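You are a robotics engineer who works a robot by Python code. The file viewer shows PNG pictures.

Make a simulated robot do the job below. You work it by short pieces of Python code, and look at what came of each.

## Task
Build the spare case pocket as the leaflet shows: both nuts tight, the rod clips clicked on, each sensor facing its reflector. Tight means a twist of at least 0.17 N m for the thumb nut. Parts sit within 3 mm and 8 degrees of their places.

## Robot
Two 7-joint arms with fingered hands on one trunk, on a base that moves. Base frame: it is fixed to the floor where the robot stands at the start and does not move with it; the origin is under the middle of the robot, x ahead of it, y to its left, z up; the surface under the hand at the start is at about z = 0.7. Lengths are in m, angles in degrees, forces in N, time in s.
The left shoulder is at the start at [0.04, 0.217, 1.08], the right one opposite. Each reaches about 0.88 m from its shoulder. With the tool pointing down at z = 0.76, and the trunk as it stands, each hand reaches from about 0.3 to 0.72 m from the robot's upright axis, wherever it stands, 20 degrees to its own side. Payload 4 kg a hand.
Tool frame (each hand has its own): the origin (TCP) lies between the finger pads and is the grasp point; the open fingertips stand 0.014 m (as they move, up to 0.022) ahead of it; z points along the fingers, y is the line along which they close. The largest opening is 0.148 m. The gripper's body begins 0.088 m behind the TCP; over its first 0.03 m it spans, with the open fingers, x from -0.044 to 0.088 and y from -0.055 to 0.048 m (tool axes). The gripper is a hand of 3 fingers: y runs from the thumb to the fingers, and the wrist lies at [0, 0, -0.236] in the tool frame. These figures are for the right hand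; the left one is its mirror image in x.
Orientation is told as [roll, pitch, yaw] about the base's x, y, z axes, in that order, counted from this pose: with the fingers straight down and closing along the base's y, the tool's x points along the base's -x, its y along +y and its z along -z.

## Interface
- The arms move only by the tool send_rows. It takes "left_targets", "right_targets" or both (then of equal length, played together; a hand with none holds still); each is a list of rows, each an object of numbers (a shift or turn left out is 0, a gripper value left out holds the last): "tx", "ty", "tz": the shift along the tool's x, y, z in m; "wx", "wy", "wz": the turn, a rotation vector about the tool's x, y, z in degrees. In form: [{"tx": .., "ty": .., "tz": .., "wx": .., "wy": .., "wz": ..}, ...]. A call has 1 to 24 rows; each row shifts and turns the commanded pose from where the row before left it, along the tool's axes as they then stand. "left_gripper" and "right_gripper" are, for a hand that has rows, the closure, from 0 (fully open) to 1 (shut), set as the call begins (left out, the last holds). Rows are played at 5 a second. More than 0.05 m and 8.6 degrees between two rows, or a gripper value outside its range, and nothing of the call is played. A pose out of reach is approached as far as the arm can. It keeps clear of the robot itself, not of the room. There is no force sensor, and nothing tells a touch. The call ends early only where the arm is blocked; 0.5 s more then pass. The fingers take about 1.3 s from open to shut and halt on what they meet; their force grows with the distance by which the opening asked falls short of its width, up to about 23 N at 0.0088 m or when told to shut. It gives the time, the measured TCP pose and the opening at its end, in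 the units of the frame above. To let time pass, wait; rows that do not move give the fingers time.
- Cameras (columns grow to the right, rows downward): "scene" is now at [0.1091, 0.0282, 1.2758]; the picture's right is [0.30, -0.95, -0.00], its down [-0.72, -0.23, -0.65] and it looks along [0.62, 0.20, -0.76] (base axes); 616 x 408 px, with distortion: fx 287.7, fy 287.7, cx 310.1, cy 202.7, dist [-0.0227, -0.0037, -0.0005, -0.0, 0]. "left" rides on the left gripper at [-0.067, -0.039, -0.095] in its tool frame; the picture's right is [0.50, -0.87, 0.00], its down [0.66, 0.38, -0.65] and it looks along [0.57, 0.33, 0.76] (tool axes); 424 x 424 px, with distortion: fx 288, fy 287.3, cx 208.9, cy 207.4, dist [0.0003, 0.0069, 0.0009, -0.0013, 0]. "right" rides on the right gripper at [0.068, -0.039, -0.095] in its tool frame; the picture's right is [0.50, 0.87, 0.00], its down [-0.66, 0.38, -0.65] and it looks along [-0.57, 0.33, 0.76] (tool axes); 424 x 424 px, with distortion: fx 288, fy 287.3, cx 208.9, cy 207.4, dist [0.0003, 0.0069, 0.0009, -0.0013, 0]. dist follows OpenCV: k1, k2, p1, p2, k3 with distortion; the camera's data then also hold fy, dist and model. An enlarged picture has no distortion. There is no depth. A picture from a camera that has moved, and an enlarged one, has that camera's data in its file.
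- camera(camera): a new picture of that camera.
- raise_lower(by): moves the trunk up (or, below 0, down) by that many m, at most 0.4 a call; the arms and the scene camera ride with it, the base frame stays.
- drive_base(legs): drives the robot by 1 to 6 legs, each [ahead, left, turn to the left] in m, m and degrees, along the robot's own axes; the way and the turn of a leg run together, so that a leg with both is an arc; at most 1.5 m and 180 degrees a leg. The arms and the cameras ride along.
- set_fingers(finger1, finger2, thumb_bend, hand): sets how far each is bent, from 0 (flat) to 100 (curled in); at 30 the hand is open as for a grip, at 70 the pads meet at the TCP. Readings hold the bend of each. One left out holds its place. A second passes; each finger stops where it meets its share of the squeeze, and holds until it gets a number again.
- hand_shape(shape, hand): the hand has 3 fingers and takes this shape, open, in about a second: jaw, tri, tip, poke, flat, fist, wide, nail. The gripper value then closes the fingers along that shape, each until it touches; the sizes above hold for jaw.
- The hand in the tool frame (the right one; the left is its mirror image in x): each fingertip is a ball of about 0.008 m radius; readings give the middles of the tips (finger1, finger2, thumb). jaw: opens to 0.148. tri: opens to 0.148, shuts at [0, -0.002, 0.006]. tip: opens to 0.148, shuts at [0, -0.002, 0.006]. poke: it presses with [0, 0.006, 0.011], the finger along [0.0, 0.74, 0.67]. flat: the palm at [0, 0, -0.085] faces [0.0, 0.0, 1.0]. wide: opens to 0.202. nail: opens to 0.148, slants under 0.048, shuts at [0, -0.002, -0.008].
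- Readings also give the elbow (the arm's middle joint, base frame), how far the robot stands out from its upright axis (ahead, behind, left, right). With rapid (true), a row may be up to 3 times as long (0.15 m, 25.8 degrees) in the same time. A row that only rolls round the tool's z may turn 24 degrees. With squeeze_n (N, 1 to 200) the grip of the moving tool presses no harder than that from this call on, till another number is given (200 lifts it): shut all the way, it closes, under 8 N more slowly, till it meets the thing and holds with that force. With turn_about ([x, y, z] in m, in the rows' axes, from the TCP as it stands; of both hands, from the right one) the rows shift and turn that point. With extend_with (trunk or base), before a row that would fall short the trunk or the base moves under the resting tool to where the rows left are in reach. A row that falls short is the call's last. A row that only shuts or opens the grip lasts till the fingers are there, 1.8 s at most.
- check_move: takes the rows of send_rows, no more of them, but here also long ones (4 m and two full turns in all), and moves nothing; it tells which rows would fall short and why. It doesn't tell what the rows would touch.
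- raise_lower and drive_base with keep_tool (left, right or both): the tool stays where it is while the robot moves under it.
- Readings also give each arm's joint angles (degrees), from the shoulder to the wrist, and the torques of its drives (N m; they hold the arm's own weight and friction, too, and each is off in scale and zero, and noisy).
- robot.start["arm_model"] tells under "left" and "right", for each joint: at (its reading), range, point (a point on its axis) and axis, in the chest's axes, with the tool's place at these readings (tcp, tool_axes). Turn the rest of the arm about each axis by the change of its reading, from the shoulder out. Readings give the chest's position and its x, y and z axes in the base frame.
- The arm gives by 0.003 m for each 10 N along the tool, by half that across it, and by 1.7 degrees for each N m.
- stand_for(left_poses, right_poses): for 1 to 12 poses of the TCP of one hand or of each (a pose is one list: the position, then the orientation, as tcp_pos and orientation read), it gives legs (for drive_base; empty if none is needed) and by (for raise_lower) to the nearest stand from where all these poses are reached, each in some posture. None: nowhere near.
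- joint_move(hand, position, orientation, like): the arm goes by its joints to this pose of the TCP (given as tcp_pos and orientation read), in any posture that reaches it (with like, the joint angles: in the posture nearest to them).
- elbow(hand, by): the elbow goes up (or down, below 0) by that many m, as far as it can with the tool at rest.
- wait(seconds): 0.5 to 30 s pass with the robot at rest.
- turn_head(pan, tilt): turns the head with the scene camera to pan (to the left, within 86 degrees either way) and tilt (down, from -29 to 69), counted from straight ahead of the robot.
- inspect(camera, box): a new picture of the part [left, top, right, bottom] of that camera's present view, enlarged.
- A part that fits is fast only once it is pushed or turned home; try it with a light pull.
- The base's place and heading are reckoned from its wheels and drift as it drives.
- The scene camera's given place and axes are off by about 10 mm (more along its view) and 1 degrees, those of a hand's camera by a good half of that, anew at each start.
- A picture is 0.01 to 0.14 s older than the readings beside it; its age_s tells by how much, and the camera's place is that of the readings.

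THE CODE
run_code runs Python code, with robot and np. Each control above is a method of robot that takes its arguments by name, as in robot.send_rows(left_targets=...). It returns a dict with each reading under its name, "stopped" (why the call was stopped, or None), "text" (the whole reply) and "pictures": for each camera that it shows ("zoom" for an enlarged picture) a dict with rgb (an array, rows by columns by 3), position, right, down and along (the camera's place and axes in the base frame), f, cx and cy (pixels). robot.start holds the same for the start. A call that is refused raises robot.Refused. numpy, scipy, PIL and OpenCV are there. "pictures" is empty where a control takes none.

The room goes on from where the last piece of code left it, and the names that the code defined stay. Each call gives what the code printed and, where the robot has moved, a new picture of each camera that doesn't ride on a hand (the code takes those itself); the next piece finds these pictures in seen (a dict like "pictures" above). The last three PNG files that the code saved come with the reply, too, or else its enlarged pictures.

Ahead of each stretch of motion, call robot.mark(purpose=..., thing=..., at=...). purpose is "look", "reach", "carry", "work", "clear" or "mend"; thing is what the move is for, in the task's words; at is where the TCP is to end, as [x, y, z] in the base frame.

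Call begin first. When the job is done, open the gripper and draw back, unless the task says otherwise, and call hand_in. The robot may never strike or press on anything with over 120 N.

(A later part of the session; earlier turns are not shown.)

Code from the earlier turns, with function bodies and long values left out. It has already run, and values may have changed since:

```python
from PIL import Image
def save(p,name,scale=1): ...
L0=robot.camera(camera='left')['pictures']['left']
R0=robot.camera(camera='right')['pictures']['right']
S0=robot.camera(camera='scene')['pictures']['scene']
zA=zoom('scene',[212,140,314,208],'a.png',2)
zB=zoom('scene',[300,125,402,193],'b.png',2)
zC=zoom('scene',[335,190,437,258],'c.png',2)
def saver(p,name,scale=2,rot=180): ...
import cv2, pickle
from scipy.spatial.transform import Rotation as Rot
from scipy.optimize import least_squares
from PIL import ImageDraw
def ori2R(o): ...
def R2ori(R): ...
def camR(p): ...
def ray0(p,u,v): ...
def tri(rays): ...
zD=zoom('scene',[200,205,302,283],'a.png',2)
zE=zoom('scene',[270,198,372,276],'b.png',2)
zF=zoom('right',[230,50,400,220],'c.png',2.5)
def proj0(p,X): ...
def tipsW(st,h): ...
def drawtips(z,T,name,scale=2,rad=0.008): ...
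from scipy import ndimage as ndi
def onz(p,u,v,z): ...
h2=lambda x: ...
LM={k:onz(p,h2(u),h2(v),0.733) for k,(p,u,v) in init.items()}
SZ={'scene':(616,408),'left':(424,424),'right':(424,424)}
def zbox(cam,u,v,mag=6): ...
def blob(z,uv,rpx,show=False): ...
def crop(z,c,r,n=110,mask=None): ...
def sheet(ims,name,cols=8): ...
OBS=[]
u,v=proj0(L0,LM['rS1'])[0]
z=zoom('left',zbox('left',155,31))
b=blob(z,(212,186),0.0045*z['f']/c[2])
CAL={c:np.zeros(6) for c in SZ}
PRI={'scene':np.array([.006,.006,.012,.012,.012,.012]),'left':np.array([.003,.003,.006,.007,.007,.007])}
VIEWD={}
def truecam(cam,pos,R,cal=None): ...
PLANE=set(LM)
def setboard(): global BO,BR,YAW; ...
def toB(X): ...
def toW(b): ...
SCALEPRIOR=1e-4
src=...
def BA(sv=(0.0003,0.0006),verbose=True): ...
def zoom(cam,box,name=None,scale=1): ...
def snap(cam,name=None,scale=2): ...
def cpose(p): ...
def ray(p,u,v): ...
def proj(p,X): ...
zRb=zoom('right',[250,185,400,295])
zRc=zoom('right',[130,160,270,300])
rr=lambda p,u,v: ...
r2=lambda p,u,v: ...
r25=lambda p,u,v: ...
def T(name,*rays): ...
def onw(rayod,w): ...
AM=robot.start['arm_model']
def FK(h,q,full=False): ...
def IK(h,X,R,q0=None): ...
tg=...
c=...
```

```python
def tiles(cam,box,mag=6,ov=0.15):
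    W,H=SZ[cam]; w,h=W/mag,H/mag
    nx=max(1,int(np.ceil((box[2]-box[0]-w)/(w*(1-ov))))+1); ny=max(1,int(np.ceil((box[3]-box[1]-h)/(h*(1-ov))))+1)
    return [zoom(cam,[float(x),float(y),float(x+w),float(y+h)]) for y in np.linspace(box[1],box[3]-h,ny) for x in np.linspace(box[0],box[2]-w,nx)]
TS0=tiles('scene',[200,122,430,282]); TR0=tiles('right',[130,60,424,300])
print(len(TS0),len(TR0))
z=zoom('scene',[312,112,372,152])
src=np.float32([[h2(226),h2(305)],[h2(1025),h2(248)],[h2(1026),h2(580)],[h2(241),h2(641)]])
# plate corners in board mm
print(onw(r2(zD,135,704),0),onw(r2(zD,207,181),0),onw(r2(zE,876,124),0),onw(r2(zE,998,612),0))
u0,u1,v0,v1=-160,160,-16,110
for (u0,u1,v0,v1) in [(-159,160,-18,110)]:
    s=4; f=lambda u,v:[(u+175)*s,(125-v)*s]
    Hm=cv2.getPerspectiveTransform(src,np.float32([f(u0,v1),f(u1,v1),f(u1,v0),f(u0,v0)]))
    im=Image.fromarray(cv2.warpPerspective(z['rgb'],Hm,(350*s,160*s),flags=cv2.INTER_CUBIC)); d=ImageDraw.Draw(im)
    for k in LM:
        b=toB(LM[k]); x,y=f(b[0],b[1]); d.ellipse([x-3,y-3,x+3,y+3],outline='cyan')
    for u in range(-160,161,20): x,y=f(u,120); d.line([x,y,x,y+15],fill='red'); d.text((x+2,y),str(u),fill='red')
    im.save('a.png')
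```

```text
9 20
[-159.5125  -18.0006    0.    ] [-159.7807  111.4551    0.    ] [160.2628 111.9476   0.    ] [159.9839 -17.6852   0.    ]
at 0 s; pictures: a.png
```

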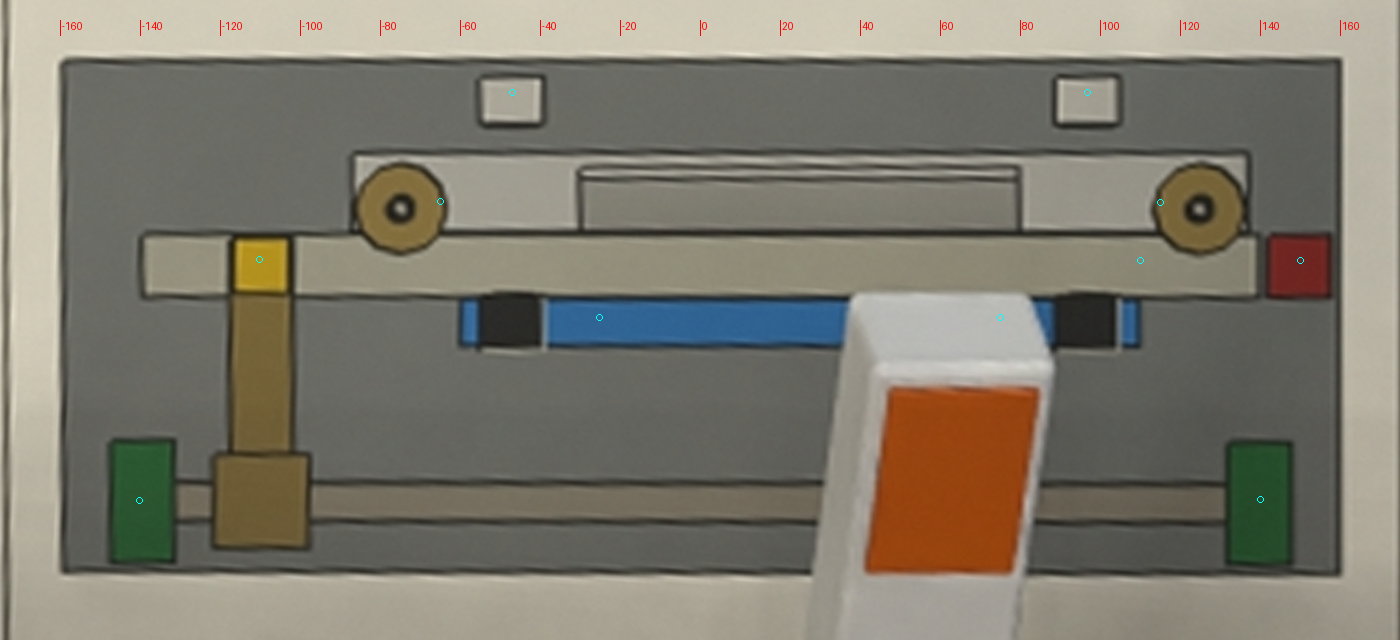

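```python
def Rth(th,tilt=None):
    return ori2R([0,0,th+YAW])
jobs={'strip':(-16,147,-8),'stripP':(0,60,10),'wall':(-36,283,20),'wallP':(25,74,40),'flap':(-36,345,20),'washer1':(-35,182,-10),'washer2':(121,353,-10),'nut1':(-135,185,0),'nutP1':(-75,74,60),'nutP2':(125,74,60),'refl2':(285,348,45),'refl2up':(285,348,120),'sens2':(284,284,5),'yellow':(285,10,15),'holderL':(-140,0,20),'holderLup':(-140,0,80),'holderR':(140,0,20)}
for (u0,v0,dz) in ((190,-335,0),(190,-335,0.08)):
    c=toW([u0,v0,0]); c[2]=1.079+dz; c[0]+=0.005
    print(u0,v0,dz,c)
    for k,b in jobs.items():
        out=[]
        for th in (-90,90):
            q0=np.array(AM['left']['at']); q0[6]=-72+th+24
            q,e=IK('left',toW(b)-c,Rth(th),q0); out.append((np.round(q).astype(int).tolist(),round(e,1)))
        print('%-9s'%k,out)
```

```text
190 -335 0 [ 0.1734 -0.1222  1.079 ]
strip     [([76, 75, -99, 121, -130, 87, -133], np.float64(0.0)), ([75, 75, -97, 121, -130, 88, 46], np.float64(0.0))]
stripP    [([80, 78, -105, 140, -137, 91, -118], np.float64(0.0)), ([80, 78, -105, 140, -137, 91, 62], np.float64(0.0))]
wall      [([79, 67, -92, 89, -122, 93, -161], np.float64(0.0)), ([79, 67, -92, 89, -122, 93, 19], np.float64(0.0))]
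wallP     [([83, 74, -100, 139, -133, 97, -119], np.float64(0.0)), ([83, 74, -100, 139, -133, 97, 61], np.float64(0.0))]
flap      [([82, 58, -94, 70, -118, 93, -172], np.float64(0.0)), ([78, 58, -89, 70, -122, 96, 7], np.float64(0.0))]
washer1   [([78, 75, -100, 113, -126, 85, -141], np.float64(0.0)), ([78, 75, -100, 113, -126, 85, 39], np.float64(0.0))]
washer2   [([76, 39, -88, 61, -125, 95, -162], np.float64(0.0)), ([76, 39, -87, 61, -126, 96, 18], np.float64(0.0))]
nut1      [([86, 87, -107, 107, -121, 83, -158], np.float64(0.0)), ([86, 87, -107, 107, -121, 83, 22], np.float64(0.0))]
nutP1     [([95, 93, -108, 137, -129, 98, -141], np.float64(0.0)), ([95, 93, -107, 137, -129, 98, 39], np.float64(0.0))]
nutP2     [([88, 54, -100, 135, -129, 99, -105], np.float64(0.0)), ([91, 54, -103, 135, -128, 97, 77], np.float64(0.0))]
refl2     [([83, 15, -89, 40, -126, 103, -163], np.float64(0.0)), ([83, 15, -89, 40, -126, 103, 17], np.float64(0.0))]
refl2up   [([90, 16, -90, 42, -126, 111, -165], np.float64(0.0)), ([90, 16, -90, 42, -126, 111, 14], np.float64(0.0))]
sens2     [([78, 23, -89, 66, -129, 100, -144], np.float64(0.0)), ([78, 23, -89, 66, -129, 100, 36], np.float64(0.0))]
yellow    [([90, 20, -111, 124, -126, 86, -76], np.float64(0.0)), ([85, 22, -104, 124, -132, 95, 99], np.float64(0.0))]
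holderL   [([85, 110, -111, 143, -136, 87, -146], np.float64(0.0)), ([85, 110, -111, 143, -136, 87, 34], np.float64(0.0))]
holderLup [([120, 118, -116, 144, -141, 127, -172], np.float64(7.0)), ([117, 117, -115, 144, -139, 124, 10], np.float64(7.1))]
holderR   [([113, 27, -147, 144, -132, 55, -54], np.float64(4.5)), ([113, 27, -147, 144, -132, 55, 127], np.float64(4.5))]
190 -335 0.08 [ 0.1734 -0.1222  1.159 ]
strip     [([66, 71, -101, 113, -133, 75, -128], np.float64(0.0)), ([66, 71, -101, 113, -133, 75, 52], np.float64(0.0))]
stripP    [([68, 73, -108, 132, -145, 79, -111], np.float64(0.0)), ([68, 73, -108, 132, -145, 79, 69], np.float64(0.0))]
wall      [([70, 63, -93, 83, -120, 81, -157], np.float64(0.0)), ([71, 63, -95, 83, -119, 80, 23], np.float64(0.0))]
wallP     [([72, 70, -104, 133, -142, 86, -113], np.float64(0.0)), ([71, 70, -104, 133, -142, 86, 67], np.float64(0.0))]
flap      [([72, 54, -94, 62, -114, 82, -171], np.float64(0.0)), ([69, 54, -88, 62, -119, 85, 8], np.float64(0.0))]
washer1   [([67, 70, -100, 105, -128, 73, -136], np.float64(0.0)), ([67, 70, -100, 105, -128, 73, 44], np.float64(0.0))]
washer2   [([70, 34, -90, 51, -120, 84, -163], np.float64(0.0)), ([68, 34, -85, 51, -124, 87, 16], np.float64(0.0))]
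nut1      [([72, 81, -107, 100, -118, 66, -151], np.float64(0.0)), ([72, 81, -107, 100, -118, 66, 29], np.float64(0.0))]
nutP1     [([83, 88, -114, 132, -135, 80, -130], np.float64(0.0)), ([83, 88, -114, 132, -135, 80, 50], np.float64(0.0))]
nutP2     [([93, 48, -124, 130, -132, 76, -91], np.float64(0.0)), ([89, 50, -120, 130, -134, 80, 87], np.float64(0.0))]
refl2     [([76, 10, -88, 28, -124, 93, -166], np.float64(0.0)), ([76, 10, -88, 28, -124, 93, 14], np.float64(0.0))]
refl2up   [([83, 15, -88, 40, -126, 102, -163], np.float64(0.0)), ([83, 15, -88, 40, -126, 102, 17], np.float64(0.0))]
sens2     [([71, 20, -89, 57, -129, 91, -144], np.float64(0.0)), ([71, 20, -88, 57, -129, 91, 36], np.float64(0.0))]
yellow    [([78, 20, -112, 117, -138, 86, -79], np.float64(0.0)), ([76, 21, -110, 117, -139, 89, 100], np.float64(0.0))]
holderL   [([77, 101, -124, 135, -144, 67, -129], np.float64(0.0)), ([75, 100, -123, 135, -144, 67, 51], np.float64(0.0))]
holderLup [([80, 108, -113, 141, -137, 81, -141], np.float64(0.0)), ([79, 108, -112, 141, -137, 80, 39], np.float64(0.0))]
holderR   [([86, 38, -130, 137, -148, 77, -69], np.float64(0.0)), ([75, 44, -115, 137, -151, 90, 98], np.float64(0.0))]
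at 0 s; pictures: none, as the robot has not moved
```

```python
for nm,a,b in (('box corner',(186,387),(85,247)),('box corner2',(352,372),(140,195)),('white board',(100,358),(466,600)),('white board b',(100,358),(8,545)),('frame',(235,503),(182,340)),('frame',(235,503),(450,478))):
    X=T(nm,r2(S0,*a),r2(L0,*b)); print('   ',X)
T('leaflet top R',r2(S0,732,81),r2(R0,288,830))
print(onw(r2(S0,732,290),-19))
```

```text
box corner       [-302.5  108.5  110.7] err 114.2
    [0.3714 0.5086 0.8437]
box corner2      [-183.2   95.9  137.6] err 17.2
    [0.4088 0.3946 0.8706]
white board      [-193.3  -85.8  313. ] err 67.8
    [0.2388 0.3295 1.0459]
white board b    [-384.    79.   201.4] err 1.7
    [0.3111 0.5709 0.9343]
frame            [-354.3   50.7    2.3] err 6.6
    [0.2975 0.5322 0.7352]
frame            [-197.5  -96.2  208.5] err 20.0
    [0.2276 0.329  0.9414]
leaflet top R    [289.9 575.6 207.2] err 16.1
[277.5812 378.4478 -19.    ]
at 0 s; pictures: none, as the robot has not moved
```

```python
ST=dict(robot.start); LOG=[]
def upd(r,show=True):
    global ST
    ST={**ST,**{k:v for k,v in r.items() if k!='pictures'}}; LOG.append(dict(ST))
    if r.get('stopped'): print('STOPPED:',r['stopped'])
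    return r
robot.mark(purpose='reach',thing='the strip and the far parts of the case pocket',at=[0.525,0.26,0.85])
r=upd(robot.drive_base(legs=[[0.110,-0.049,0]])); print(r['text'])
r=upd(robot.raise_lower(by=-0.08)); print(r['text'])
```

```text
time: 2.1
left_tcp_pos: [0.4785, 0.2144, 1.0506]
left_orientation: [-0.3, 0.1, -0.1]
left_width: 0.1475
left_shape: jaw
left_bend: [30.0, 30.0, 30.0]
left_fingertips: [[-0.0712, 0.0413, 0.0063], [0.0709, 0.0413, 0.0054], [0.0002, -0.0815, 0.0057]]
left_joint angles: [116.9, 54.9, -82.0, 118.7, -113.1, 137.6, -72.6]
left_joint torques: [11.44, -4.8, 6.12, -2.65, -0.08, -0.06, -0.05]
left_elbow: [0.3581, 0.4499, 1.1875]
right_tcp_pos: [0.5612, -0.0781, 0.9984]
right_orientation: [-0.2, 0.1, -0.2]
right_width: 0.1478
right_shape: jaw
right_bend: [30.0, 30.0, 30.0]
right_fingertips: [[0.071, 0.0415, 0.006], [-0.0713, 0.04, 0.0056], [0.0002, -0.0823, 0.0064]]
right_joint angles: [107.6, 17.4, -85.3, 97.4, -113.2, 120.4, 130.9]
right_joint torques: [15.7, 0.32, 5.8, -1.95, -0.04, -0.09, -0.08]
right_elbow: [0.4902, -0.3483, 1.1934]
trunk travel left (down, up): [-0.25, 0.256]
robot x, y, heading: [0.1118, -0.0484, -0.2]
stands out: [0.534, 0.276, 0.568, 0.354]
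chest position: [0.1152, -0.0487, 1.0802]
chest axes: [[1.0, -0.0006, -0.0038], [0.0006, 1.0, -0.0014], [0.0038, 0.0014, 1.0]]
head pan, tilt: [17.7, 49.0]
time: 3.8
left_tcp_pos: [0.4767, 0.2141, 0.9717]
left_orientation: [-0.2, 0.1, -0.1]
left_width: 0.1475
left_shape: jaw
left_bend: [30.0, 30.0, 30.0]
left_fingertips: [[-0.0712, 0.0413, 0.0063], [0.0709, 0.0413, 0.0054], [0.0002, -0.0815, 0.0057]]
left_joint angles: [116.8, 54.9, -81.9, 118.7, -113.3, 137.7, -72.7]
left_joint torques: [11.66, -4.0, 6.64, -2.48, -0.01, -0.04, 0.0]
left_elbow: [0.3551, 0.4472, 1.1131]
right_tcp_pos: [0.5621, -0.0781, 0.9181]
right_orientation: [-0.1, 0.1, -0.1]
right_width: 0.1478
right_shape: jaw
right_bend: [30.0, 30.0, 30.0]
right_fingertips: [[0.071, 0.0415, 0.006], [-0.0713, 0.04, 0.0056], [0.0002, -0.0823, 0.0064]]
right_joint angles: [107.6, 17.3, -85.3, 97.4, -113.1, 120.4, 130.9]
right_joint torques: [15.6, 1.06, 6.04, -1.48, -0.12, -0.12, -0.03]
right_elbow: [0.4883, -0.346, 1.1124]
trunk travel left (down, up): [-0.17, 0.336]
robot x, y, heading: [0.1118, -0.0483, -0.2]
stands out: [0.534, 0.276, 0.567, 0.354]
chest position: [0.1149, -0.0488, 0.9999]
chest axes: [[1.0, -0.0007, -0.004], [0.0007, 1.0, -0.0011], [0.004, 0.0011, 1.0]]
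head pan, tilt: [17.7, 49.0]
at 4 s; pictures: scene
```

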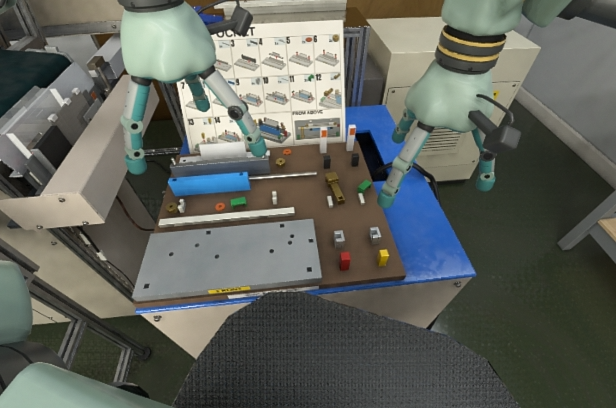

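```python
lib=r'''
HOLES={'sFL':(-140,0),'rS1':(-110,60),'rW1':(-65,74.5),'sBL':(-47,102),'rB1':(-25,45.5),'rB2':(75,45.5),'rS2':(110,60),'rW2':(115,74.5),'sBR':(97,102),'sR':(150,60),'sFR':(140,0)}
def holeX(k): return np.r_[HOLES[k],0.] if len(HOLES[k])==2 else np.array(HOLES[k],float)
def holepoly(k):
    c=holeX(k)
    if k[0]=='s': a=HS/2; return c+np.array([[-a,-a,0],[a,-a,0],[a,a,0],[-a,a,0]])
    t=np.linspace(0,2*np.pi,24,endpoint=False); return c+HR/2*np.c_[np.cos(t),np.sin(t),0*t]
def Bframe(stand=None,P=None):
    x,y,a=STANDS[STAND if stand is None else stand] if P is None else P
    return np.array([x,y,PZ]),np.array([[np.sin(a),np.cos(a),0],[-np.cos(a),np.sin(a),0],[0,0,1.]])
def toB(X,stand=None):
    o,R=Bframe(stand); return (np.array(X)-o)@R*1000/SCL
def toW(b,stand=None):
    o,R=Bframe(stand); return o+np.array(b,float)@R.T/1000*SCL
def RtoB(R,stand=None): return Bframe(stand)[1].T@R
def RtoW(R,stand=None): return Bframe(stand)[1]@R
class View:
    def __init__(s,cam,p=None,stand=None):
        s.cam=cam; s.stand=STAND if stand is None else stand
        s.full=snap(cam) if p is None else p
        s.full['view']=s; s.pos=np.array(s.full['position']); s.R=camR(s.full); s.obs={}; s.d=np.zeros(6); s.st=dict(ST); s.pics=[]
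    def pose(s,d=None):
        d=s.d if d is None else d
        o,R=truecam(s.cam,s.pos+d[:3],Rot.from_rotvec(d[3:]).as_matrix()@s.R)
        return toB(o,s.stand),RtoB(R,s.stand)
    def zoom(s,box):
        z=zoom(s.cam,box); z['view']=s; s.pics.append(z); return z
    def at(s,X,mag=6):
        u,v=pj(s.full,X)[0]; return s.zoom(zbox(s.cam,u,v,mag))
    def span(s,X,size):
        o,R=s.pose(); dep=((np.array(X)-o)@R)[2]; px=size*s.full['f']/dep
        return s.at(X,float(np.clip(SZ[s.cam][1]/px,1.05,6)))
    def solve(s,sp=0.0008,sr=0.001):
        if not s.obs: return
        X=np.array([holeX(k) for k in s.obs]); xy=np.array(list(s.obs.values())); o,R=s.pose(); dep=((X-o)@R)[:,2:]
        sg=np.hypot(0.0001,0.04/dep)
        def f(d):
            o,R=s.pose(d); c=(X-o)@R
            return np.r_[((c[:,:2]/c[:,2:]-xy)/sg).ravel(),d[:3]/sp,d[3:]/sr]
        r=least_squares(f,s.d,x_scale=1e-3,loss='soft_l1',f_scale=2.); s.d=r.x; s.res=(r.fun[:-6].reshape(-1,2)*sg*dep)
    def holes(s,keys=None,tol=6.,sheetname=None,sp=0.0008,sr=0.001,verbose=True):
        W,H=SZ[s.cam]; ims=[]; used=[]
        for k in (keys or FREE):
            X=holeX(k); o,R=s.pose(); c=(X-o)@R
            if c[2]<30: continue
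            u,v=pj(s.full,X)[0]; rp=4.5*s.full['f']/c[2]
            if not(2*rp<u<W-2*rp and 2*rp<v<H-2*rp): continue
            z=None
            for q in used:
                uu,vv=pj(q,X)[0]; m=(tol+11)*q['f']/c[2]
                if m<uu<q['rgb'].shape[1]-m and m<vv<q['rgb'].shape[0]-m: z=q;break
            if z is None: z=s.span(X,60); used.append(z)
            b=findhole(z,k,tol)
            if b is None: continue
            s.obs[k]=ray0(z,*b[0])[:2]; ims.append((k,crop(z,b[0],11*z['f']/c[2],mask=b[1])))
        s.solve(sp,sr)
        if sheetname: sheet(ims,sheetname,11)
        if verbose: print(s.cam,'holes',list(s.obs),'d mm',np.round(s.d[:3]*1e3,2),'deg',np.round(np.degrees(s.d[3:]),3),'res %.2f'%(np.abs(s.res).max() if s.obs else 0))
        if s.obs and s not in VIEWS: VIEWS.append(s)
        return s
def pj(p,X,pose=None):
    o,R=pose or p['view'].pose(); c=(np.atleast_2d(np.array(X,float))-o)@R
    if 'dist' in p:
        K=np.array([[p['f'],0,p['cx']],[0,p.get('fy',p['f']),p['cy']],[0,0,1.]])
        return cv2.projectPoints(c,np.zeros(3),np.zeros(3),K,np.array(p['dist'],float))[0][:,0]
    return np.c_[c[:,0]/c[:,2]*p['f']+p['cx'],c[:,1]/c[:,2]*p['f']+p['cy']]
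def rayB(p,u,v,scale=1):
    o,R=p['view'].pose(); d=R@ray0(p,(u+.5)/scale-.5,(v+.5)/scale-.5); return o,d/np.linalg.norm(d)
def atw(r,w): o,d=r; return o+d*(w-o[2])/d[2]
def findhole(z,k,tol):
    g=ndi.gaussian_filter(z['rgb'].astype(float).mean(2),0.8); H,W=g.shape
    poly=pj(z,holepoly(k)); c=pj(z,holeX(k))[0]; o,R=z['view'].pose(); ppm=z['f']/((holeX(k)-o)@R)[2]
    rad=np.linalg.norm(poly-c,axis=1).max(); n=int(rad*1.7)+3
    def pm(sc,sh=(0,0)):
        m=np.zeros((2*n+1,2*n+1),np.uint8); cv2.fillPoly(m,[np.round(((poly-c)*sc+n+sh)*16).astype(np.int32)],1,shift=4); return m>0
    inn=pm(0.85); ring=pm(1.6)&~pm(1.2); K=inn/inn.sum()-ring/ring.sum()
    resp=cv2.filter2D(np.log(g+5),-1,K,borderType=cv2.BORDER_REPLICATE); yy,xx=np.mgrid[:H,:W]
    m=(np.hypot(xx-c[0],yy-c[1])<tol*ppm)&(xx>=n)&(yy>=n)&(xx<W-n)&(yy<H-n)
    if not m.any(): return None
    v,u=divmod(np.argmin(np.where(m,resp,1e9)),W); G=g[v-n:v+n+1,u-n:u+n+1]
    bg=np.median(G[ring]); fg=np.percentile(G[inn],85)
    if bg-fg<8: return None
    lab,_=ndi.label((G<bg-0.45*(bg-fg))&pm(1.5))
    if lab[n,n]==0: return None
    b=ndi.binary_fill_holes(lab==lab[n,n]); y_,x_=np.mgrid[:2*n+1,:2*n+1]; cb=np.array([x_[b].mean(),y_[b].mean()])
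    M=cv2.moments(poly.astype(np.float32)); cp=np.array([M['m10'],M['m01']])/M['m00']
    sh=cb-n-(cp-c); t=pm(1,sh); iou=(t&b).sum()/(t|b).sum()
    AREAS.append((k,round(np.sqrt(b.sum()/M['m00']),3),round(iou,2)))
    if iou<IOU: return None
    full=np.zeros((H,W),bool); full[v-n:v+n+1,u-n:u+n+1]=b
    return np.array([u,v])+sh,full
def BA(sp=0.0008,sr=0.001,views=None):
    global PZ,SCL
    V=views or [v for v in VIEWS if v.obs]; cams=['scene','left','right']; sts=sorted({v.stand for v in V})
    x0=np.r_[np.concatenate([CAL[c] for c in cams]),PZ,SCL,np.concatenate([STANDS[s] for s in sts]),np.concatenate([v.d for v in V])]
    n0=20+3*len(sts)
    vi=np.concatenate([[i]*len(v.obs) for i,v in enumerate(V)]).astype(int); X=np.array([holeX(k) for v in V for k in v.obs]); xy=np.array([o for v in V for o in v.obs.values()])
    ci=np.array([cams.index(v.cam) for v in V])[vi]; si=np.array([sts.index(v.stand) for v in V])[vi]
    P=np.array([v.pos for v in V])[vi]; RR=np.array([v.R for v in V])[vi]; pri=np.concatenate([PRI[c] for c in cams]); sv=np.tile([sp]*3+[sr]*3,len(V))
    def cam(x):
        C=x[:18].reshape(3,6)[ci]; S=x[20:n0].reshape(-1,3)[si]; D=x[n0:].reshape(-1,6)[vi]; Xs=X*x[19]/1000; sa,ca=np.sin(S[:,2]),np.cos(S[:,2])
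        Xw=np.c_[S[:,0]+sa*Xs[:,0]+ca*Xs[:,1],S[:,1]-ca*Xs[:,0]+sa*Xs[:,1],x[18]+Xs[:,2]]
        c=np.einsum('nij,ni->nj',RR,Rot.from_rotvec(D[:,3:]).inv().apply(Xw-P-D[:,:3]))-C[:,:3]
        return Rot.from_rotvec(C[:,3:]).inv().apply(c)
    sg=np.hypot(0.0001,0.04e-3/cam(x0)[:,2:])
    def f(x):
        c=cam(x); return np.r_[((c[:,:2]/c[:,2:]-xy)/sg).ravel(),x[:18]/pri,(x[19]-1)/SCLSD,x[n0:]/sv]
    r=least_squares(f,x0,x_scale=1e-3,loss='soft_l1',f_scale=2.); x=r.x; sd=np.sqrt(np.diag(np.linalg.inv(r.jac.T@r.jac)))
    for i,c in enumerate(cams):
        CAL[c]=x[6*i:6*i+6].copy(); print(c,'dt',np.round(CAL[c][:3]*1e3,2),'dr',np.round(np.degrees(CAL[c][3:]),2),'sd',np.round(sd[6*i:6*i+3]*1e3,2),np.round(np.degrees(sd[6*i+3:6*i+6]),2))
    PZ,SCL=x[18],x[19]; print('PZ %.4f (%.4f) scale %.4f (%.4f)'%(PZ,sd[18],SCL,sd[19]))
    for i,s in enumerate(sts): STANDS[s]=x[20+3*i:23+3*i].copy(); print('stand',s,STANDS[s][:2],'%.2f'%np.degrees(STANDS[s][2]),'sd',np.round(sd[20+3*i:22+3*i]*1e3,2))
    for i,v in enumerate(V): v.d=x[n0+6*i:n0+6*i+6].copy()
    D=x[n0:].reshape(-1,6); c=cam(x); e=(c[:,:2]/c[:,2:]-xy)*c[:,2:]*1e3
    print('views',len(V),'dev rms mm',np.round(D[:,:3].std(0)*1e3,2),'deg',np.round(np.degrees(D[:,3:].std(0)),3),'res rms %.3f max %.3f mm'%(e.std(),np.abs(e).max()))
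'''
STANDS={0:np.array([BO[0],BO[1],np.radians(YAW)])}; STANDS[1]=STANDS[0].copy(); PZ=BO[2]; SCL=1.; SCLSD=0.01; STAND=1; HS=8.8; HR=8.8; IOU=0.8; AREAS=[]; VIEWS=[]
exec(lib); FREE=list(HOLES)
V0={}
for cam,P in (('scene',S0),('right',R0),('left',L0)):
    v=View(cam,P,0); v.obs={o['k']:o['xy'] for o in OBS if o['cam']==cam}; VIEWS.append(v); V0[cam]=v
for p in TS0+[zA,zB,zC,zD,zE]: p['view']=V0['scene']
for p in TR0+[zF,zRb,zRc]: p['view']=V0['right']
vs=View('scene').holes(tol=7,sheetname='a.png',sp=.005,sr=.01); print(AREAS)
vl=View('left').holes(tol=8,sp=.005,sr=.01); vr=View('right').holes(tol=8,sp=.005,sr=.01)
BA(); save(vl.full,'b.png',2); save(vr.full,'c.png',2)
```

```text
scene holes ['sFL', 'rS1', 'rW1', 'sBL', 'rB1', 'rB2', 'rS2', 'rW2', 'sBR', 'sR', 'sFR'] d mm [-2.93  0.51 -0.88] deg [ 0.015 -0.166  0.013] res 0.06
[('sFL', np.float64(0.979), np.float64(0.89)), ('rS1', np.float64(0.974), np.float64(0.89)), ('rW1', np.float64(0.968), np.float64(0.88)), ('sBL', np.float64(0.972), np.float64(0.86)), ('rB1', np.float64(0.973), np.float64(0.89)), ('rB2', np.float64(0.972), np.float64(0.89)), ('rS2', np.float64(0.965), np.float64(0.86)), ('rW2', np.float64(0.973), np.float64(0.89)), ('sBR', np.float64(0.978), np.float64(0.87)), ('sR', np.float64(0.971), np.float64(0.89)), ('sFR', np.float64(0.979), np.float64(0.89))]
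left holes ['sFL', 'rS1', 'rW1', 'sBL', 'rB1', 'rB2'] d mm [-3.05  0.69 -1.25] deg [-0.088 -0.093 -0.092] res 0.03
right holes ['sBR', 'sR', 'sFR'] d mm [-2.44  0.08 -0.69] deg [ 0.096 -0.052 -0.011] res 0.00
scene dt [-0.83 -1.19  7.88] dr [ 0.46 -0.31  0.21] sd [2.56 2.63 3.48] [0.06 0.19 0.2 ]
left dt [ 1.36 -0.37  2.7 ] dr [ 0.09 -0.01  0.35] sd [2.47 2.48 2.88] [0.08 0.21 0.22]
right dt [ 0.44  1.11 -0.96] dr [-0.43  0.07 -0.25] sd [2.33 2.42 3.04] [0.08 0.18 0.21]
PZ 0.7338 (0.0035) scale 0.9988 (0.0061)
stand 0 [0.3971 0.1881] 24.22 sd [2.51 2.42]
stand 1 [0.3991 0.1875] 24.20 sd [2.64 2.48]
views 6 dev rms mm [0.08 0.11 0.28] deg [0.008 0.013 0.007] res rms 0.032 max 0.131 mm
at 4 s; pictures: a.png, b.png, c.png
```

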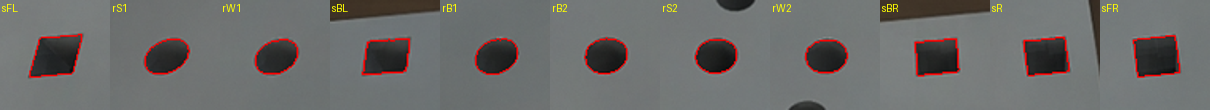

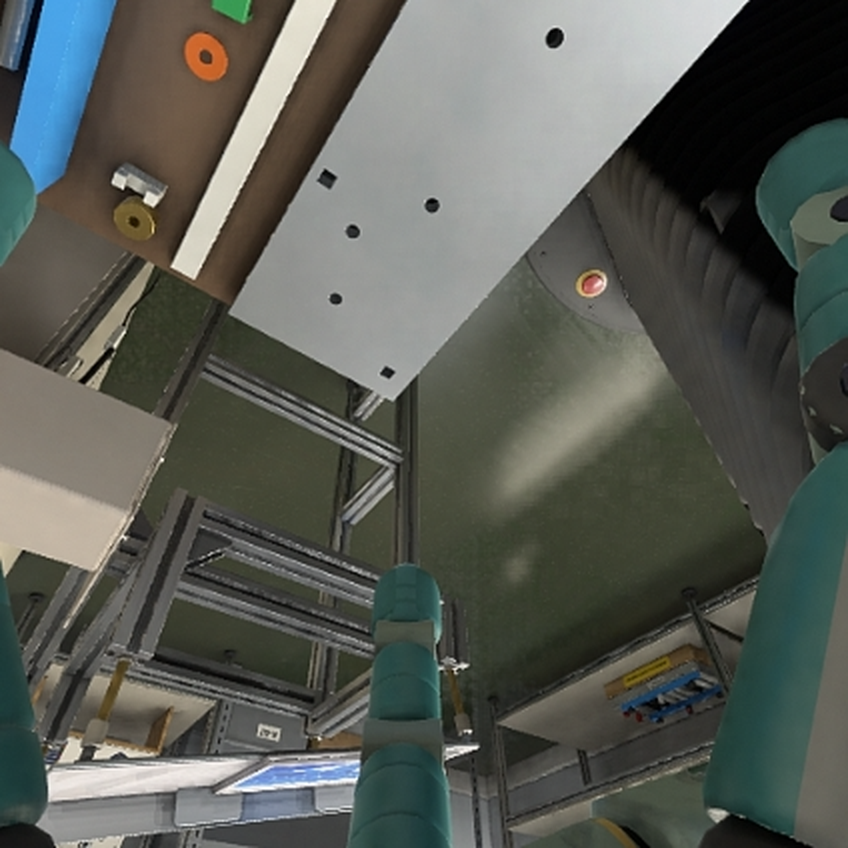

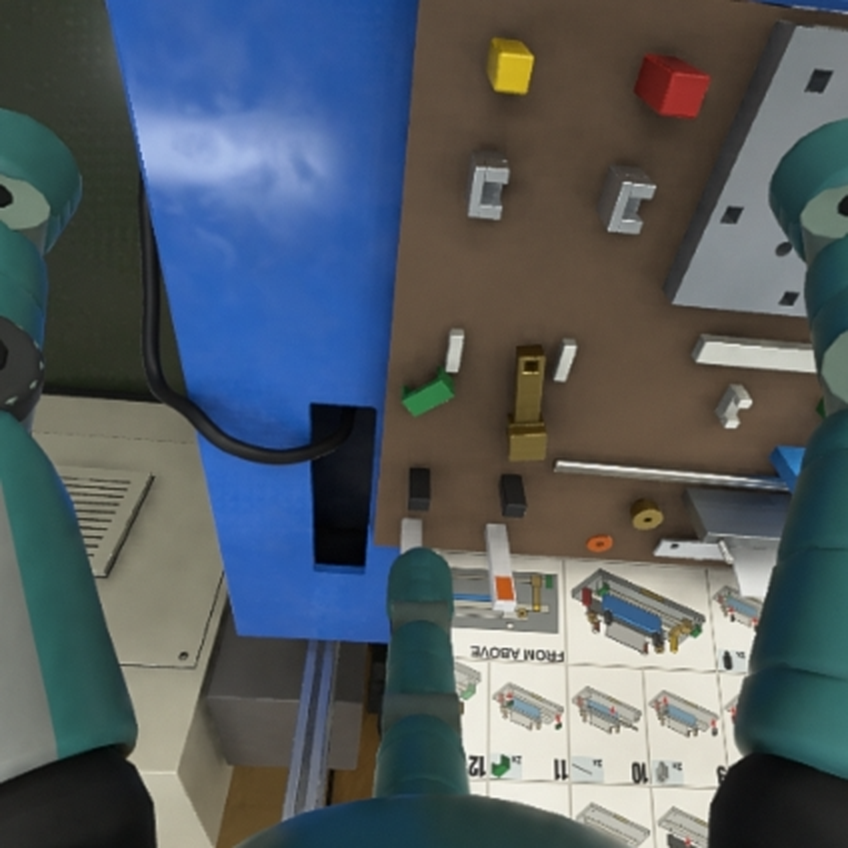

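```python
HS=HR=8.6
for v,h in ((V0['left'],'left'),(vl,'left'),(V0['right'],'right'),(vr,'right')):
    st=robot.start if v.stand==0 else v.st
    R=ori2R(st[h+'_orientation']); print(h,(v.pos-st[h+'_tcp_pos'])@R*1e3,Rot.from_matrix(R.T@v.R).as_rotvec(degrees=True))
def vtiles(v,box,mag=6):
    t=tiles(v.cam,box,mag)
    for p in t: p['view']=v
    v.pics+=t; return t
TS1=vtiles(vs,[135,118,410,280]); TR1=vtiles(vr,[190,10,424,310],4); TL1=vtiles(vl,[0,0,190,150],4)
lib2=r'''
def Box(x0,x1,y0,y1,z0,z1,R=None,t=None): return dict(k='b',lo=np.array([x0,y0,z0],float),hi=np.array([x1,y1,z1],float),R=np.eye(3) if R is None else R,t=np.zeros(3) if t is None else np.array(t,float))
def Cyl(x,y,r,z0,z1,R=None,hole=False): return dict(k='c',r=r,z0=z0,z1=z1,R=np.eye(3) if R is None else R,t=np.array([x,y,0.]),hole=hole)
def Loop(P): return dict(k='l',P=np.array(P,float),R=np.eye(3),t=np.zeros(3))
def Sq(x,y,z,a): a/=2; return Loop([[x-a,y-a,z],[x+a,y-a,z],[x+a,y+a,z],[x-a,y+a,z]])
def Circ(x,y,z,r): t=np.linspace(0,2*np.pi,20,endpoint=False); return Loop(np.c_[x+r*np.cos(t),y+r*np.sin(t),z+0*t])
def P2(p): return np.array(p[:3],float),Rot.from_rotvec(np.r_[p[3],p[4],0.],degrees=True).as_matrix()@Rot.from_euler('z',p[5],degrees=True).as_matrix()
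def toP(t,R):
    z=R[:,2]; ax=np.cross([0,0,1],z); s=np.linalg.norm(ax); rv=ax/(s+1e-12)*np.arctan2(s,z[2]); Rz=Rot.from_rotvec(-rv).as_matrix()@R
    return np.r_[t,np.degrees(rv[:2]),np.degrees(np.arctan2(Rz[1,0],Rz[0,0]))]
def edges(model,eye,ns=None,step=2.):
    """sample points and tangents in the model frame; counts fixed by ns"""
    P=[];Tn=[];N=[];i=0;ids=[]
    def seg(a,b,g,marg=1.2):
        nonlocal i
        L=np.linalg.norm(b-a); n=max(1,min(int(L/step),60)) if ns is None else ns[i]; N.append(n); i+=1
        m=min(marg/L,0.3); s=m+(1-2*m)*(np.arange(n)+.5)/n
        P.append((a+s[:,None]*(b-a))@g['R'].T+g['t']); Tn.append(np.tile(g['R']@(b-a)/L,(n,1))); ids.append(np.full(n,i))
    for g in model:
        if g['k']=='b':
            lo,hi=g['lo'],g['hi']
            for ax in range(3):
                o1,o2=[(1,2),(0,2),(0,1)][ax]
                for s1 in (lo,hi):
                    for s2 in (lo,hi):
                        a=lo.copy();a[o1]=s1[o1];a[o2]=s2[o2];b=a.copy();b[ax]=hi[ax];seg(a,b,g)
        elif g['k']=='l':
            Q=g['P']
            for j in range(len(Q)): seg(Q[j],Q[(j+1)%len(Q)],g,0.5)
        else:
            e=(eye-g['t'])@g['R']; d=np.hypot(e[0],e[1]); a0=np.arctan2(e[1],e[0]); da=np.arccos(min(1,g['r']/d))
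            for a in (a0+da,a0-da):
                q=np.array([g['r']*np.cos(a),g['r']*np.sin(a),0]); seg(q+[0,0,g['z0']],q+[0,0,g['z1']],g)
            t=np.linspace(0,2*np.pi,32,endpoint=False)
            for z in (g['z0'],g['z1']):
                i+=1;N.append(32); P.append(np.c_[g['r']*np.cos(t),g['r']*np.sin(t),z+0*t]@g['R'].T+g['t']); Tn.append(np.c_[-np.sin(t),np.cos(t),0*t]@g['R'].T); ids.append(np.full(32,i))
    return np.vstack(P),np.vstack(Tn),N,np.concatenate(ids)
def hidden(model,eye,P,shr=0.15):
    h=np.zeros(len(P),bool)
    for g in model:
        if g['k']=='l': continue
        e=(eye-g['t'])@g['R']; D=(P-g['t'])@g['R']-e; D=np.where(np.abs(D)<1e-9,1e-9,D)
        if g['k']=='b':
            t1=(g['lo']+shr-e)/D;t2=(g['hi']-shr-e)/D; a=np.minimum(t1,t2).max(1);b=np.maximum(t1,t2).min(1)
        else:
            A=(D[:,:2]**2).sum(1);B=D[:,:2]@e[:2];C=e[:2]@e[:2]-(g['r']-shr)**2; q=B*B-A*C; s=np.sqrt(np.maximum(q,0))
            t1=(g['z0']+shr-e[2])/D[:,2];t2=(g['z1']-shr-e[2])/D[:,2]
            a=np.maximum((-B-s)/A,np.minimum(t1,t2));b=np.where(q>0,np.minimum((-B+s)/A,np.maximum(t1,t2)),-1)
        h|=(a<b)&(a<1)&(b>0)
    return h
def fingercaps(st,h,pose):
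    t,R=pose; out=[]
    for tip in np.array(st[h+'_fingertips'])*1000:
        r=np.hypot(tip[0],tip[1]); e=np.r_[tip[:2]/r,0]
        out.append((t+R@(tip+e*4+[0,0,2]),t+R@(tip+e*6+[0,0,-18]),13.)); out.append((t+R@(tip+e*6+[0,0,-18]),t+R@(e*(40+.25*r)+[0,0,-52]),12.)); out.append((t+R@(e*(40+.25*r)+[0,0,-52]),t+R@(e*34+[0,0,-95]),12.))
    out.append((t+R@np.array([0,0,-125.]),t+R@np.array([0,0,-240.]),48.))
    c=np.array([68. if h=='right' else -68.,-39,-108]); out.append((t+R@c,t+R@(c*[.5,.5,1.1]),-19.))
    return out
def capshid(caps,eye,P):
    h=np.zeros(len(P),bool); D=P-eye; L=np.linalg.norm(D,axis=1); D=D/L[:,None]
    for a,b,r in caps:
        if r<0 and np.linalg.norm(eye-a)<40: continue
        for s in np.linspace(0,1,6):
            c=a+s*(b-a)-eye; t=np.clip(D@c,0,L); h|=np.linalg.norm(c-t[:,None]*D,axis=1)<abs(r)
    return h
def tcpB(st,h,stand=None): return toB(st[h+'_tcp_pos'],stand),RtoB(ori2R(st[h+'_orientation']),stand)
def visible(z,model,pose,name=None,ns=None,fingers=True):
    t,R=P2(pose); eye=z['view'].pose()[0]; el=(eye-t)@R
    P,Tn,N,ids=edges(model,el,ns); h=hidden(model,el,P); W=P@R.T+t
    for k,(m,p) in WORLD.items():
        if k==name: continue
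        t2,R2=P2(p); h|=hidden(m,(eye-t2)@R2,(W-t2)@R2,0.5)
    h|=W[:,2]<BOARD-0.6
    if fingers:
        st=robot.start if z['view'].stand==0 else z['view'].st
        for hd in ('left','right'): h|=capshid(fingercaps(st,hd,tcpB(st,hd,z['view'].stand)),eye,W)
    o,Rc=z['view'].pose(); h|=((W-o)@Rc)[:,2]<20
    uv=pj(z,W); Hh,Ww=z['rgb'].shape[:2]; h|=(uv[:,0]<4)|(uv[:,1]<4)|(uv[:,0]>Ww-5)|(uv[:,1]>Hh-5)
    return W,Tn@R.T,N,~h,uv,ids
def fit(mf,pose,pics,name=None,free=(0,1,5),dims=(),tols=(2.5,1.2,0.7),sd=None,dsd=1.5,fingers=True,verbose=True,thr=2.5):
    pose=np.array(pose,float); dims=np.array(dims,float); free=list(free); p0=pose.copy(); d0=dims.copy()
    M=(lambda d:mf(*d)) if callable(mf) else (lambda d:mf)
    sd=np.array([3,3,3,3,3,3.] if sd is None else sd,float)
    for tol in tols:
        data=[]
        for z in pics:
            W,Tn,N,vis,uv,ids=visible(z,M(dims),pose,name,fingers=fingers)
            if vis.sum()<3: continue
            if 'g' not in z: z['g']=cv2.GaussianBlur(np.sqrt(z['rgb'].astype(np.float32)+4)*16,(0,0),1.0)
            o,Rc=z['view'].pose(); I=np.where(vis)[0]; ppm=z['f']/((W[I]-o)@Rc)[:,2]
            tg=pj(z,W[I]+Tn[I]*.2)-uv[I]; ln=np.linalg.norm(tg,axis=1); tg/=ln[:,None]+1e-9; nr=np.c_[-tg[:,1],tg[:,0]]
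            K=int(max(3,np.ceil(tol*ppm.mean()*2)))+2; s=np.arange(-K,K+1)*.5; prof=0
            for a in (-2,-1,0,1,2):
                Q=uv[I][:,None]+s[None,:,None]*nr[:,None]+a*tg[:,None]
                prof=prof+cv2.remap(z['g'],Q[...,0].astype(np.float32),Q[...,1].astype(np.float32),cv2.INTER_LINEAR,borderMode=cv2.BORDER_REPLICATE)/5
            G=np.linalg.norm(prof[:,2:]-prof[:,:-2],axis=2); ss=s[1:-1]
            pk=(G[:,1:-1]>=G[:,2:])&(G[:,1:-1]>=G[:,:-2]); sc=np.where(pk,np.sqrt(G[:,1:-1])*np.exp(-.5*(ss[1:-1]/(K*.4))**2)*(G[:,1:-1]>thr),0); j=sc.argmax(1)+1; r_=np.arange(len(I))
            ok=(sc.max(1)>0)&(ln>0.2*0.2*ppm); a,b,c=G[r_,j-1],G[r_,j],G[r_,j+1]; off=ss[j]+.25*(a-c)/np.minimum(a-2*b+c,-1e-6)
            if ok.sum()<2: continue
            cnt=np.bincount(ids[I][ok],minlength=ids.max()+1)[ids[I][ok]]
            wt=np.minimum(1,b[ok]/10)**.5/np.hypot(0.15,0.5/ppm[ok])*np.minimum(1,12/cnt)**.5
            data.append((z,N,I[ok],(uv[I]+off[:,None]*nr)[ok],nr[ok],ppm[ok],wt,z['view'].pose()))
        if not data: print('no data'); return pose,dims
        def res(x):
            p=pose.copy(); p[free]=x[:len(free)]; t,R=P2(p); m=M(x[len(free):]); out=[]; cache={}
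            for z,N,I,q,nr,ppm,wt,cp in data:
                key=(id(z['view']),tuple(N))
                if key not in cache: cache[key]=edges(m,(cp[0]-t)@R,N)[0]@R.T+t
                out.append(((pj(z,cache[key][I],cp)-q)*nr).sum(1)/ppm)
            return np.concatenate(out)
        wt=np.concatenate([d[6] for d in data]); x0=np.r_[p0[free],d0]; xs=np.r_[sd[free],np.full(len(d0),dsd)]
        x=np.r_[pose[free],dims]
        for it in range(4):
            e=res(x); J=np.array([(res(x+np.eye(len(x))[i]*.01)-e)/.01 for i in range(len(x))]).T
            w=wt/np.sqrt(1+(e/(tol*0.35))**2); Jw=J*w[:,None]; A=Jw.T@Jw+np.diag(1/xs**2)
            x=x-np.linalg.solve(A,Jw.T@(e*w)+(x-x0)/xs**2)
        pose[free]=x[:len(free)]; dims=x[len(free):]
    e=res(x); sg=np.sqrt(np.diag(np.linalg.inv(A)))
    if verbose: print(name,'pose',np.round(pose,2),('dims '+str(np.round(dims,2))) if len(dims) else '','sd',np.round(sg,2),'n',len(e),'med %.2f'%np.median(np.abs(e)))
    return pose,dims
def overlay(z,items,scale=2,fingers=True,rot=0):
    a=z['rgb'].astype(float); g=np.clip(np.log(.45)/np.log(np.clip(a.mean()/255,.02,.9)),.55,1); a=(255*(a/255)**g).astype(np.uint8)
    im=Image.fromarray(a).resize((int(a.shape[1]*scale),int(a.shape[0]*scale)),Image.BICUBIC); d=ImageDraw.Draw(im)
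    for name,m,p in items:
        W,Tn,N,vis,uv,ids=visible(z,m,p,name,fingers=fingers)
        for u,v in (uv[vis]+.5)*scale-.5: d.ellipse([u-1,v-1,u+1,v+1],fill=(255,0,255))
    return im.rotate(rot,expand=True) if rot else im
def cat(ims,name,cols=2):
    w=max(i.width for i in ims);h=max(i.height for i in ims); rows=(len(ims)+cols-1)//cols
    S=Image.new('RGB',(w*min(cols,len(ims)),h*rows))
    for i,im in enumerate(ims): S.paste(im,((i%cols)*w,(i//cols)*h))
    S.save(name)
def best(pics,X):
    def m(z):
        u,v=pj(z,X)[0]; H,W=z['rgb'].shape[:2]; return min(u,v,W-u,H-v)
    return max(pics,key=m)
def patch(z,X,size,items=(),n=300,fingers=True):
    o,R=z['view'].pose(); r=size/2*z['f']/((np.array(X)-o)@R)[2]; sc=n/(2*r); u,v=(pj(z,X)[0]+.5)*sc
    return overlay(z,items,sc,fingers).crop((int(u-n/2),int(v-n/2),int(u-n/2)+n,int(v-n/2)+n))
'''
exec(lib2); BOARD=-18.; WORLD={'plate':([Box(-160,160,-18,112,-18,0)],np.zeros(6))}
ALL=TS0+TR0+TS1+TR1+TL1
def mStrip(L=280,W=16,H=10): return [Box(-L/2,L/2,-W/2,W/2,0,H)]
def mWall(L=224,W=12,H=45,s=2.5,sh=18): return [Box(-L/2,L/2,-W/2,W/2,0,H),Cyl(-100,0,s,H,H+sh),Cyl(100,0,s,H,H+sh)]
def mBlue(L=170,W=12,H=45,a=8.6): return [Box(-L/2,L/2,-W/2,W/2,0,H),Sq(-72,0,H,a),Sq(72,0,H,a)]
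WORLD['blue']=(mBlue(),np.array([-55.5,232.5,-18,0,0,0])); WORLD['wall']=(mWall(),np.array([-35.5,283,-18,0,0,0.]))
p,d=fit(lambda H:[Box(-160,160,-18,112,-H,0)],np.zeros(6),ALL,'plate',free=(0,1,2),dims=[18])
p,d=fit(mStrip,[-16,147,-18,0,0,0],ALL,'strip',free=(0,1,2,5),dims=[280,16,10]); WORLD['strip']=(mStrip(*d),p)
p,d=fit(mBlue,WORLD['blue'][1],ALL,'blue',free=(0,1,2,5),dims=[170,12,45,8.6]); WORLD['blue']=(mBlue(*d),p)
p,d=fit(mWall,WORLD['wall'][1],ALL,'wall',free=(0,1,2,5),dims=[224,12,45,2.5,18]); WORLD['wall']=(mWall(*d),p)
it=[(k,*WORLD[k]) for k in WORLD]
cat([overlay(best(TS1,X),it,1) for X in ([-140,200,0],[60,260,0],[120,147,-10],[-150,147,-10])],'a.png')
```

```text
left [-66.4346 -40.0307 -94.6769] [-36.9873  21.3167 -57.463 ]
left [-69.2014 -38.6101 -94.7867] [-37.0525  21.4439 -57.4751]
right [ 67.0993 -38.4828 -95.016 ] [-36.9982 -21.3241  57.4972]
right [ 67.2007 -39.2857 -96.6144] [-36.9882 -21.3847  57.4457]
plate pose [0.02 0.07 0.03 0.   0.   0.  ] dims [17.83] sd [0.01 0.02 0.03 0.06] n 1785 med 0.05
strip pose [-15.74 147.44 -17.3    0.     0.     0.02] dims [279.8   15.85   7.77] sd [0.03 0.02 0.04 0.01 0.05 0.03 0.04] n 1375 med 0.06
blue pose [-55.69 232.47 -17.86   0.     0.    -0.03] dims [169.9   11.82  44.85   8.6 ] sd [0.02 0.03 0.05 0.02 0.04 0.04 0.05 0.04] n 1958 med 0.08
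wall pose [-36.08 284.59 -18.01   0.     0.    -0.16] dims [223.75  14.38  43.76   2.1   18.54] sd [0.03 0.07 0.07 0.02 0.05 0.07 0.06 0.03 0.07] n 1272 med 0.26
at 4 s; pictures: a.png
```

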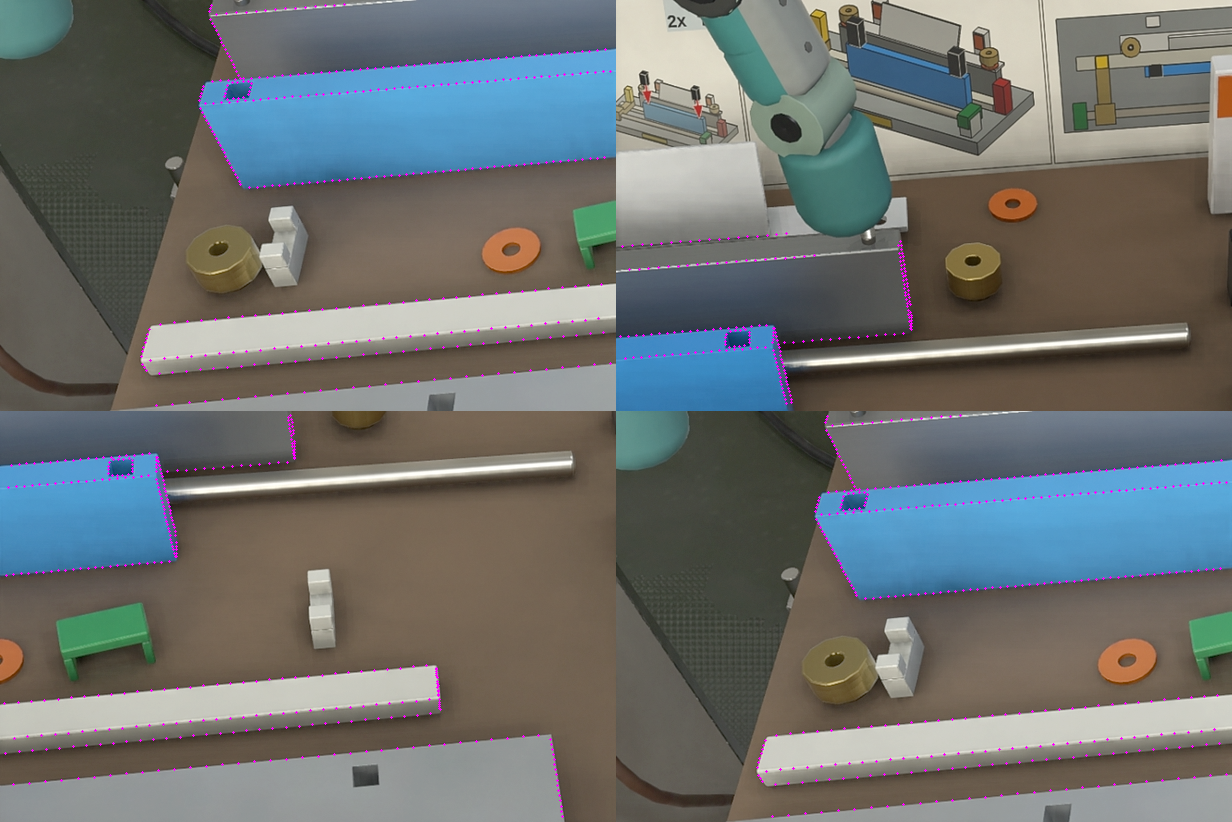

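```python
RY=Rot.from_euler('y',90,degrees=True).as_matrix()
def mWasher(r=11,h=2,ri=3.3): return [Cyl(0,0,r,0,h),Circ(0,0,h,ri)]
def mNut(r=11.3,h=15,h0=3,ri=3): return [Cyl(0,0,r,h0,h),Circ(0,0,h,ri)]
def mPost(a,b,h): return [Box(-a/2,a/2,-b/2,b/2,0,h)]
def mClip(L=31,W=16,H=16,t=3,tl=3): return [Box(-L/2,L/2,-W/2,W/2,H-t,H),Box(-L/2,-L/2+tl,-W/2,W/2,0,H),Box(L/2-tl,L/2,-W/2,W/2,0,H)]
def mRod(L=280,r=5): return [Cyl(0,0,r,-L/2,L/2,RY)]
def mHolder(a=16,b=24,h=26,s=11,hf=14,t=4): return [Box(-a/2,a/2-t,-b/2,b/2,0,hf),Box(-a/2,a/2-t,-b/2,-s/2,hf,h),Box(-a/2,a/2-t,s/2,b/2,hf,h),Box(a/2-t,a/2,-b/2,b/2,0,h)]
def P6(u,v,w=-18,yaw=0): return np.array([u,v,w,0,0,yaw],float)
V1=vs.full
def tb(*a): X,e=tri(list(a)); return np.round(X,1),round(max(e)*2,1)
print('nut1',tb(rayB(zA,159,721,2),rayB(vl.full,134,221,2)))
print('red',tb(rayB(zC,495,583,2),rayB(vr.full,682,92,2)),'yellow',tb(rayB(zC,868,560,2),rayB(vr.full,513,73,2)))
print('holder1 BR top',tb(rayB(zC,437,350,2),rayB(vr.full,612,232,2)),'holder2',tb(rayB(zC,787,317,2),rayB(vr.full,470,218,2)))
print('clip2',atw(rayB(vr.full,429,397,2),-2),atw(rayB(vr.full,403,403,2),-2),atw(rayB(vr.full,446,377,2),-2))
print('leaflet', tb(rayB(S0,732,81,2),rayB(vs.full,346,20)),tb(rayB(S0,726,229,2),rayB(vr.full,566,663,2)),tb(rayB(S0,638,238,2),rayB(vr.full,566,663,2)))
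it=[]
cat([overlay(best(TS1,X),it,1) for X in ([250,30,0],[250,190,0],[250,320,20],[-100,330,0])],'a.png')
cat([overlay(best(TR1,X),it,1,rot=180) for X in ([215,40,0],[285,40,0],[285,200,0],[225,200,0],[215,300,20],[100,330,0])],'b.png',3)
```

```text
nut1 (array([-135.1,  182.4,   -2.6]), np.float64(0.6))
red (array([205. ,   7.3,  20.8]), np.float64(2.5)) yellow (array([274.3,   7.6,  17. ]), np.float64(0.9))
holder1 BR top (array([211.1,  70.1,  10. ]), np.float64(1.2)) holder2 (array([281.4,  71.1,   8.3]), np.float64(1.0))
clip2 [287.1738 194.2257  -2.    ] [303.2738 200.9368  -2.    ] [278.5056 177.1605  -2.    ]
leaflet (array([311. , 627.4, 199.2]), np.float64(6.0)) (array([213.4, 254.4, 153.7]), np.float64(27.4)) (array([137.8, 443.8,  44.3]), np.float64(1.2))
at 4 s; pictures: a.png, b.png
```

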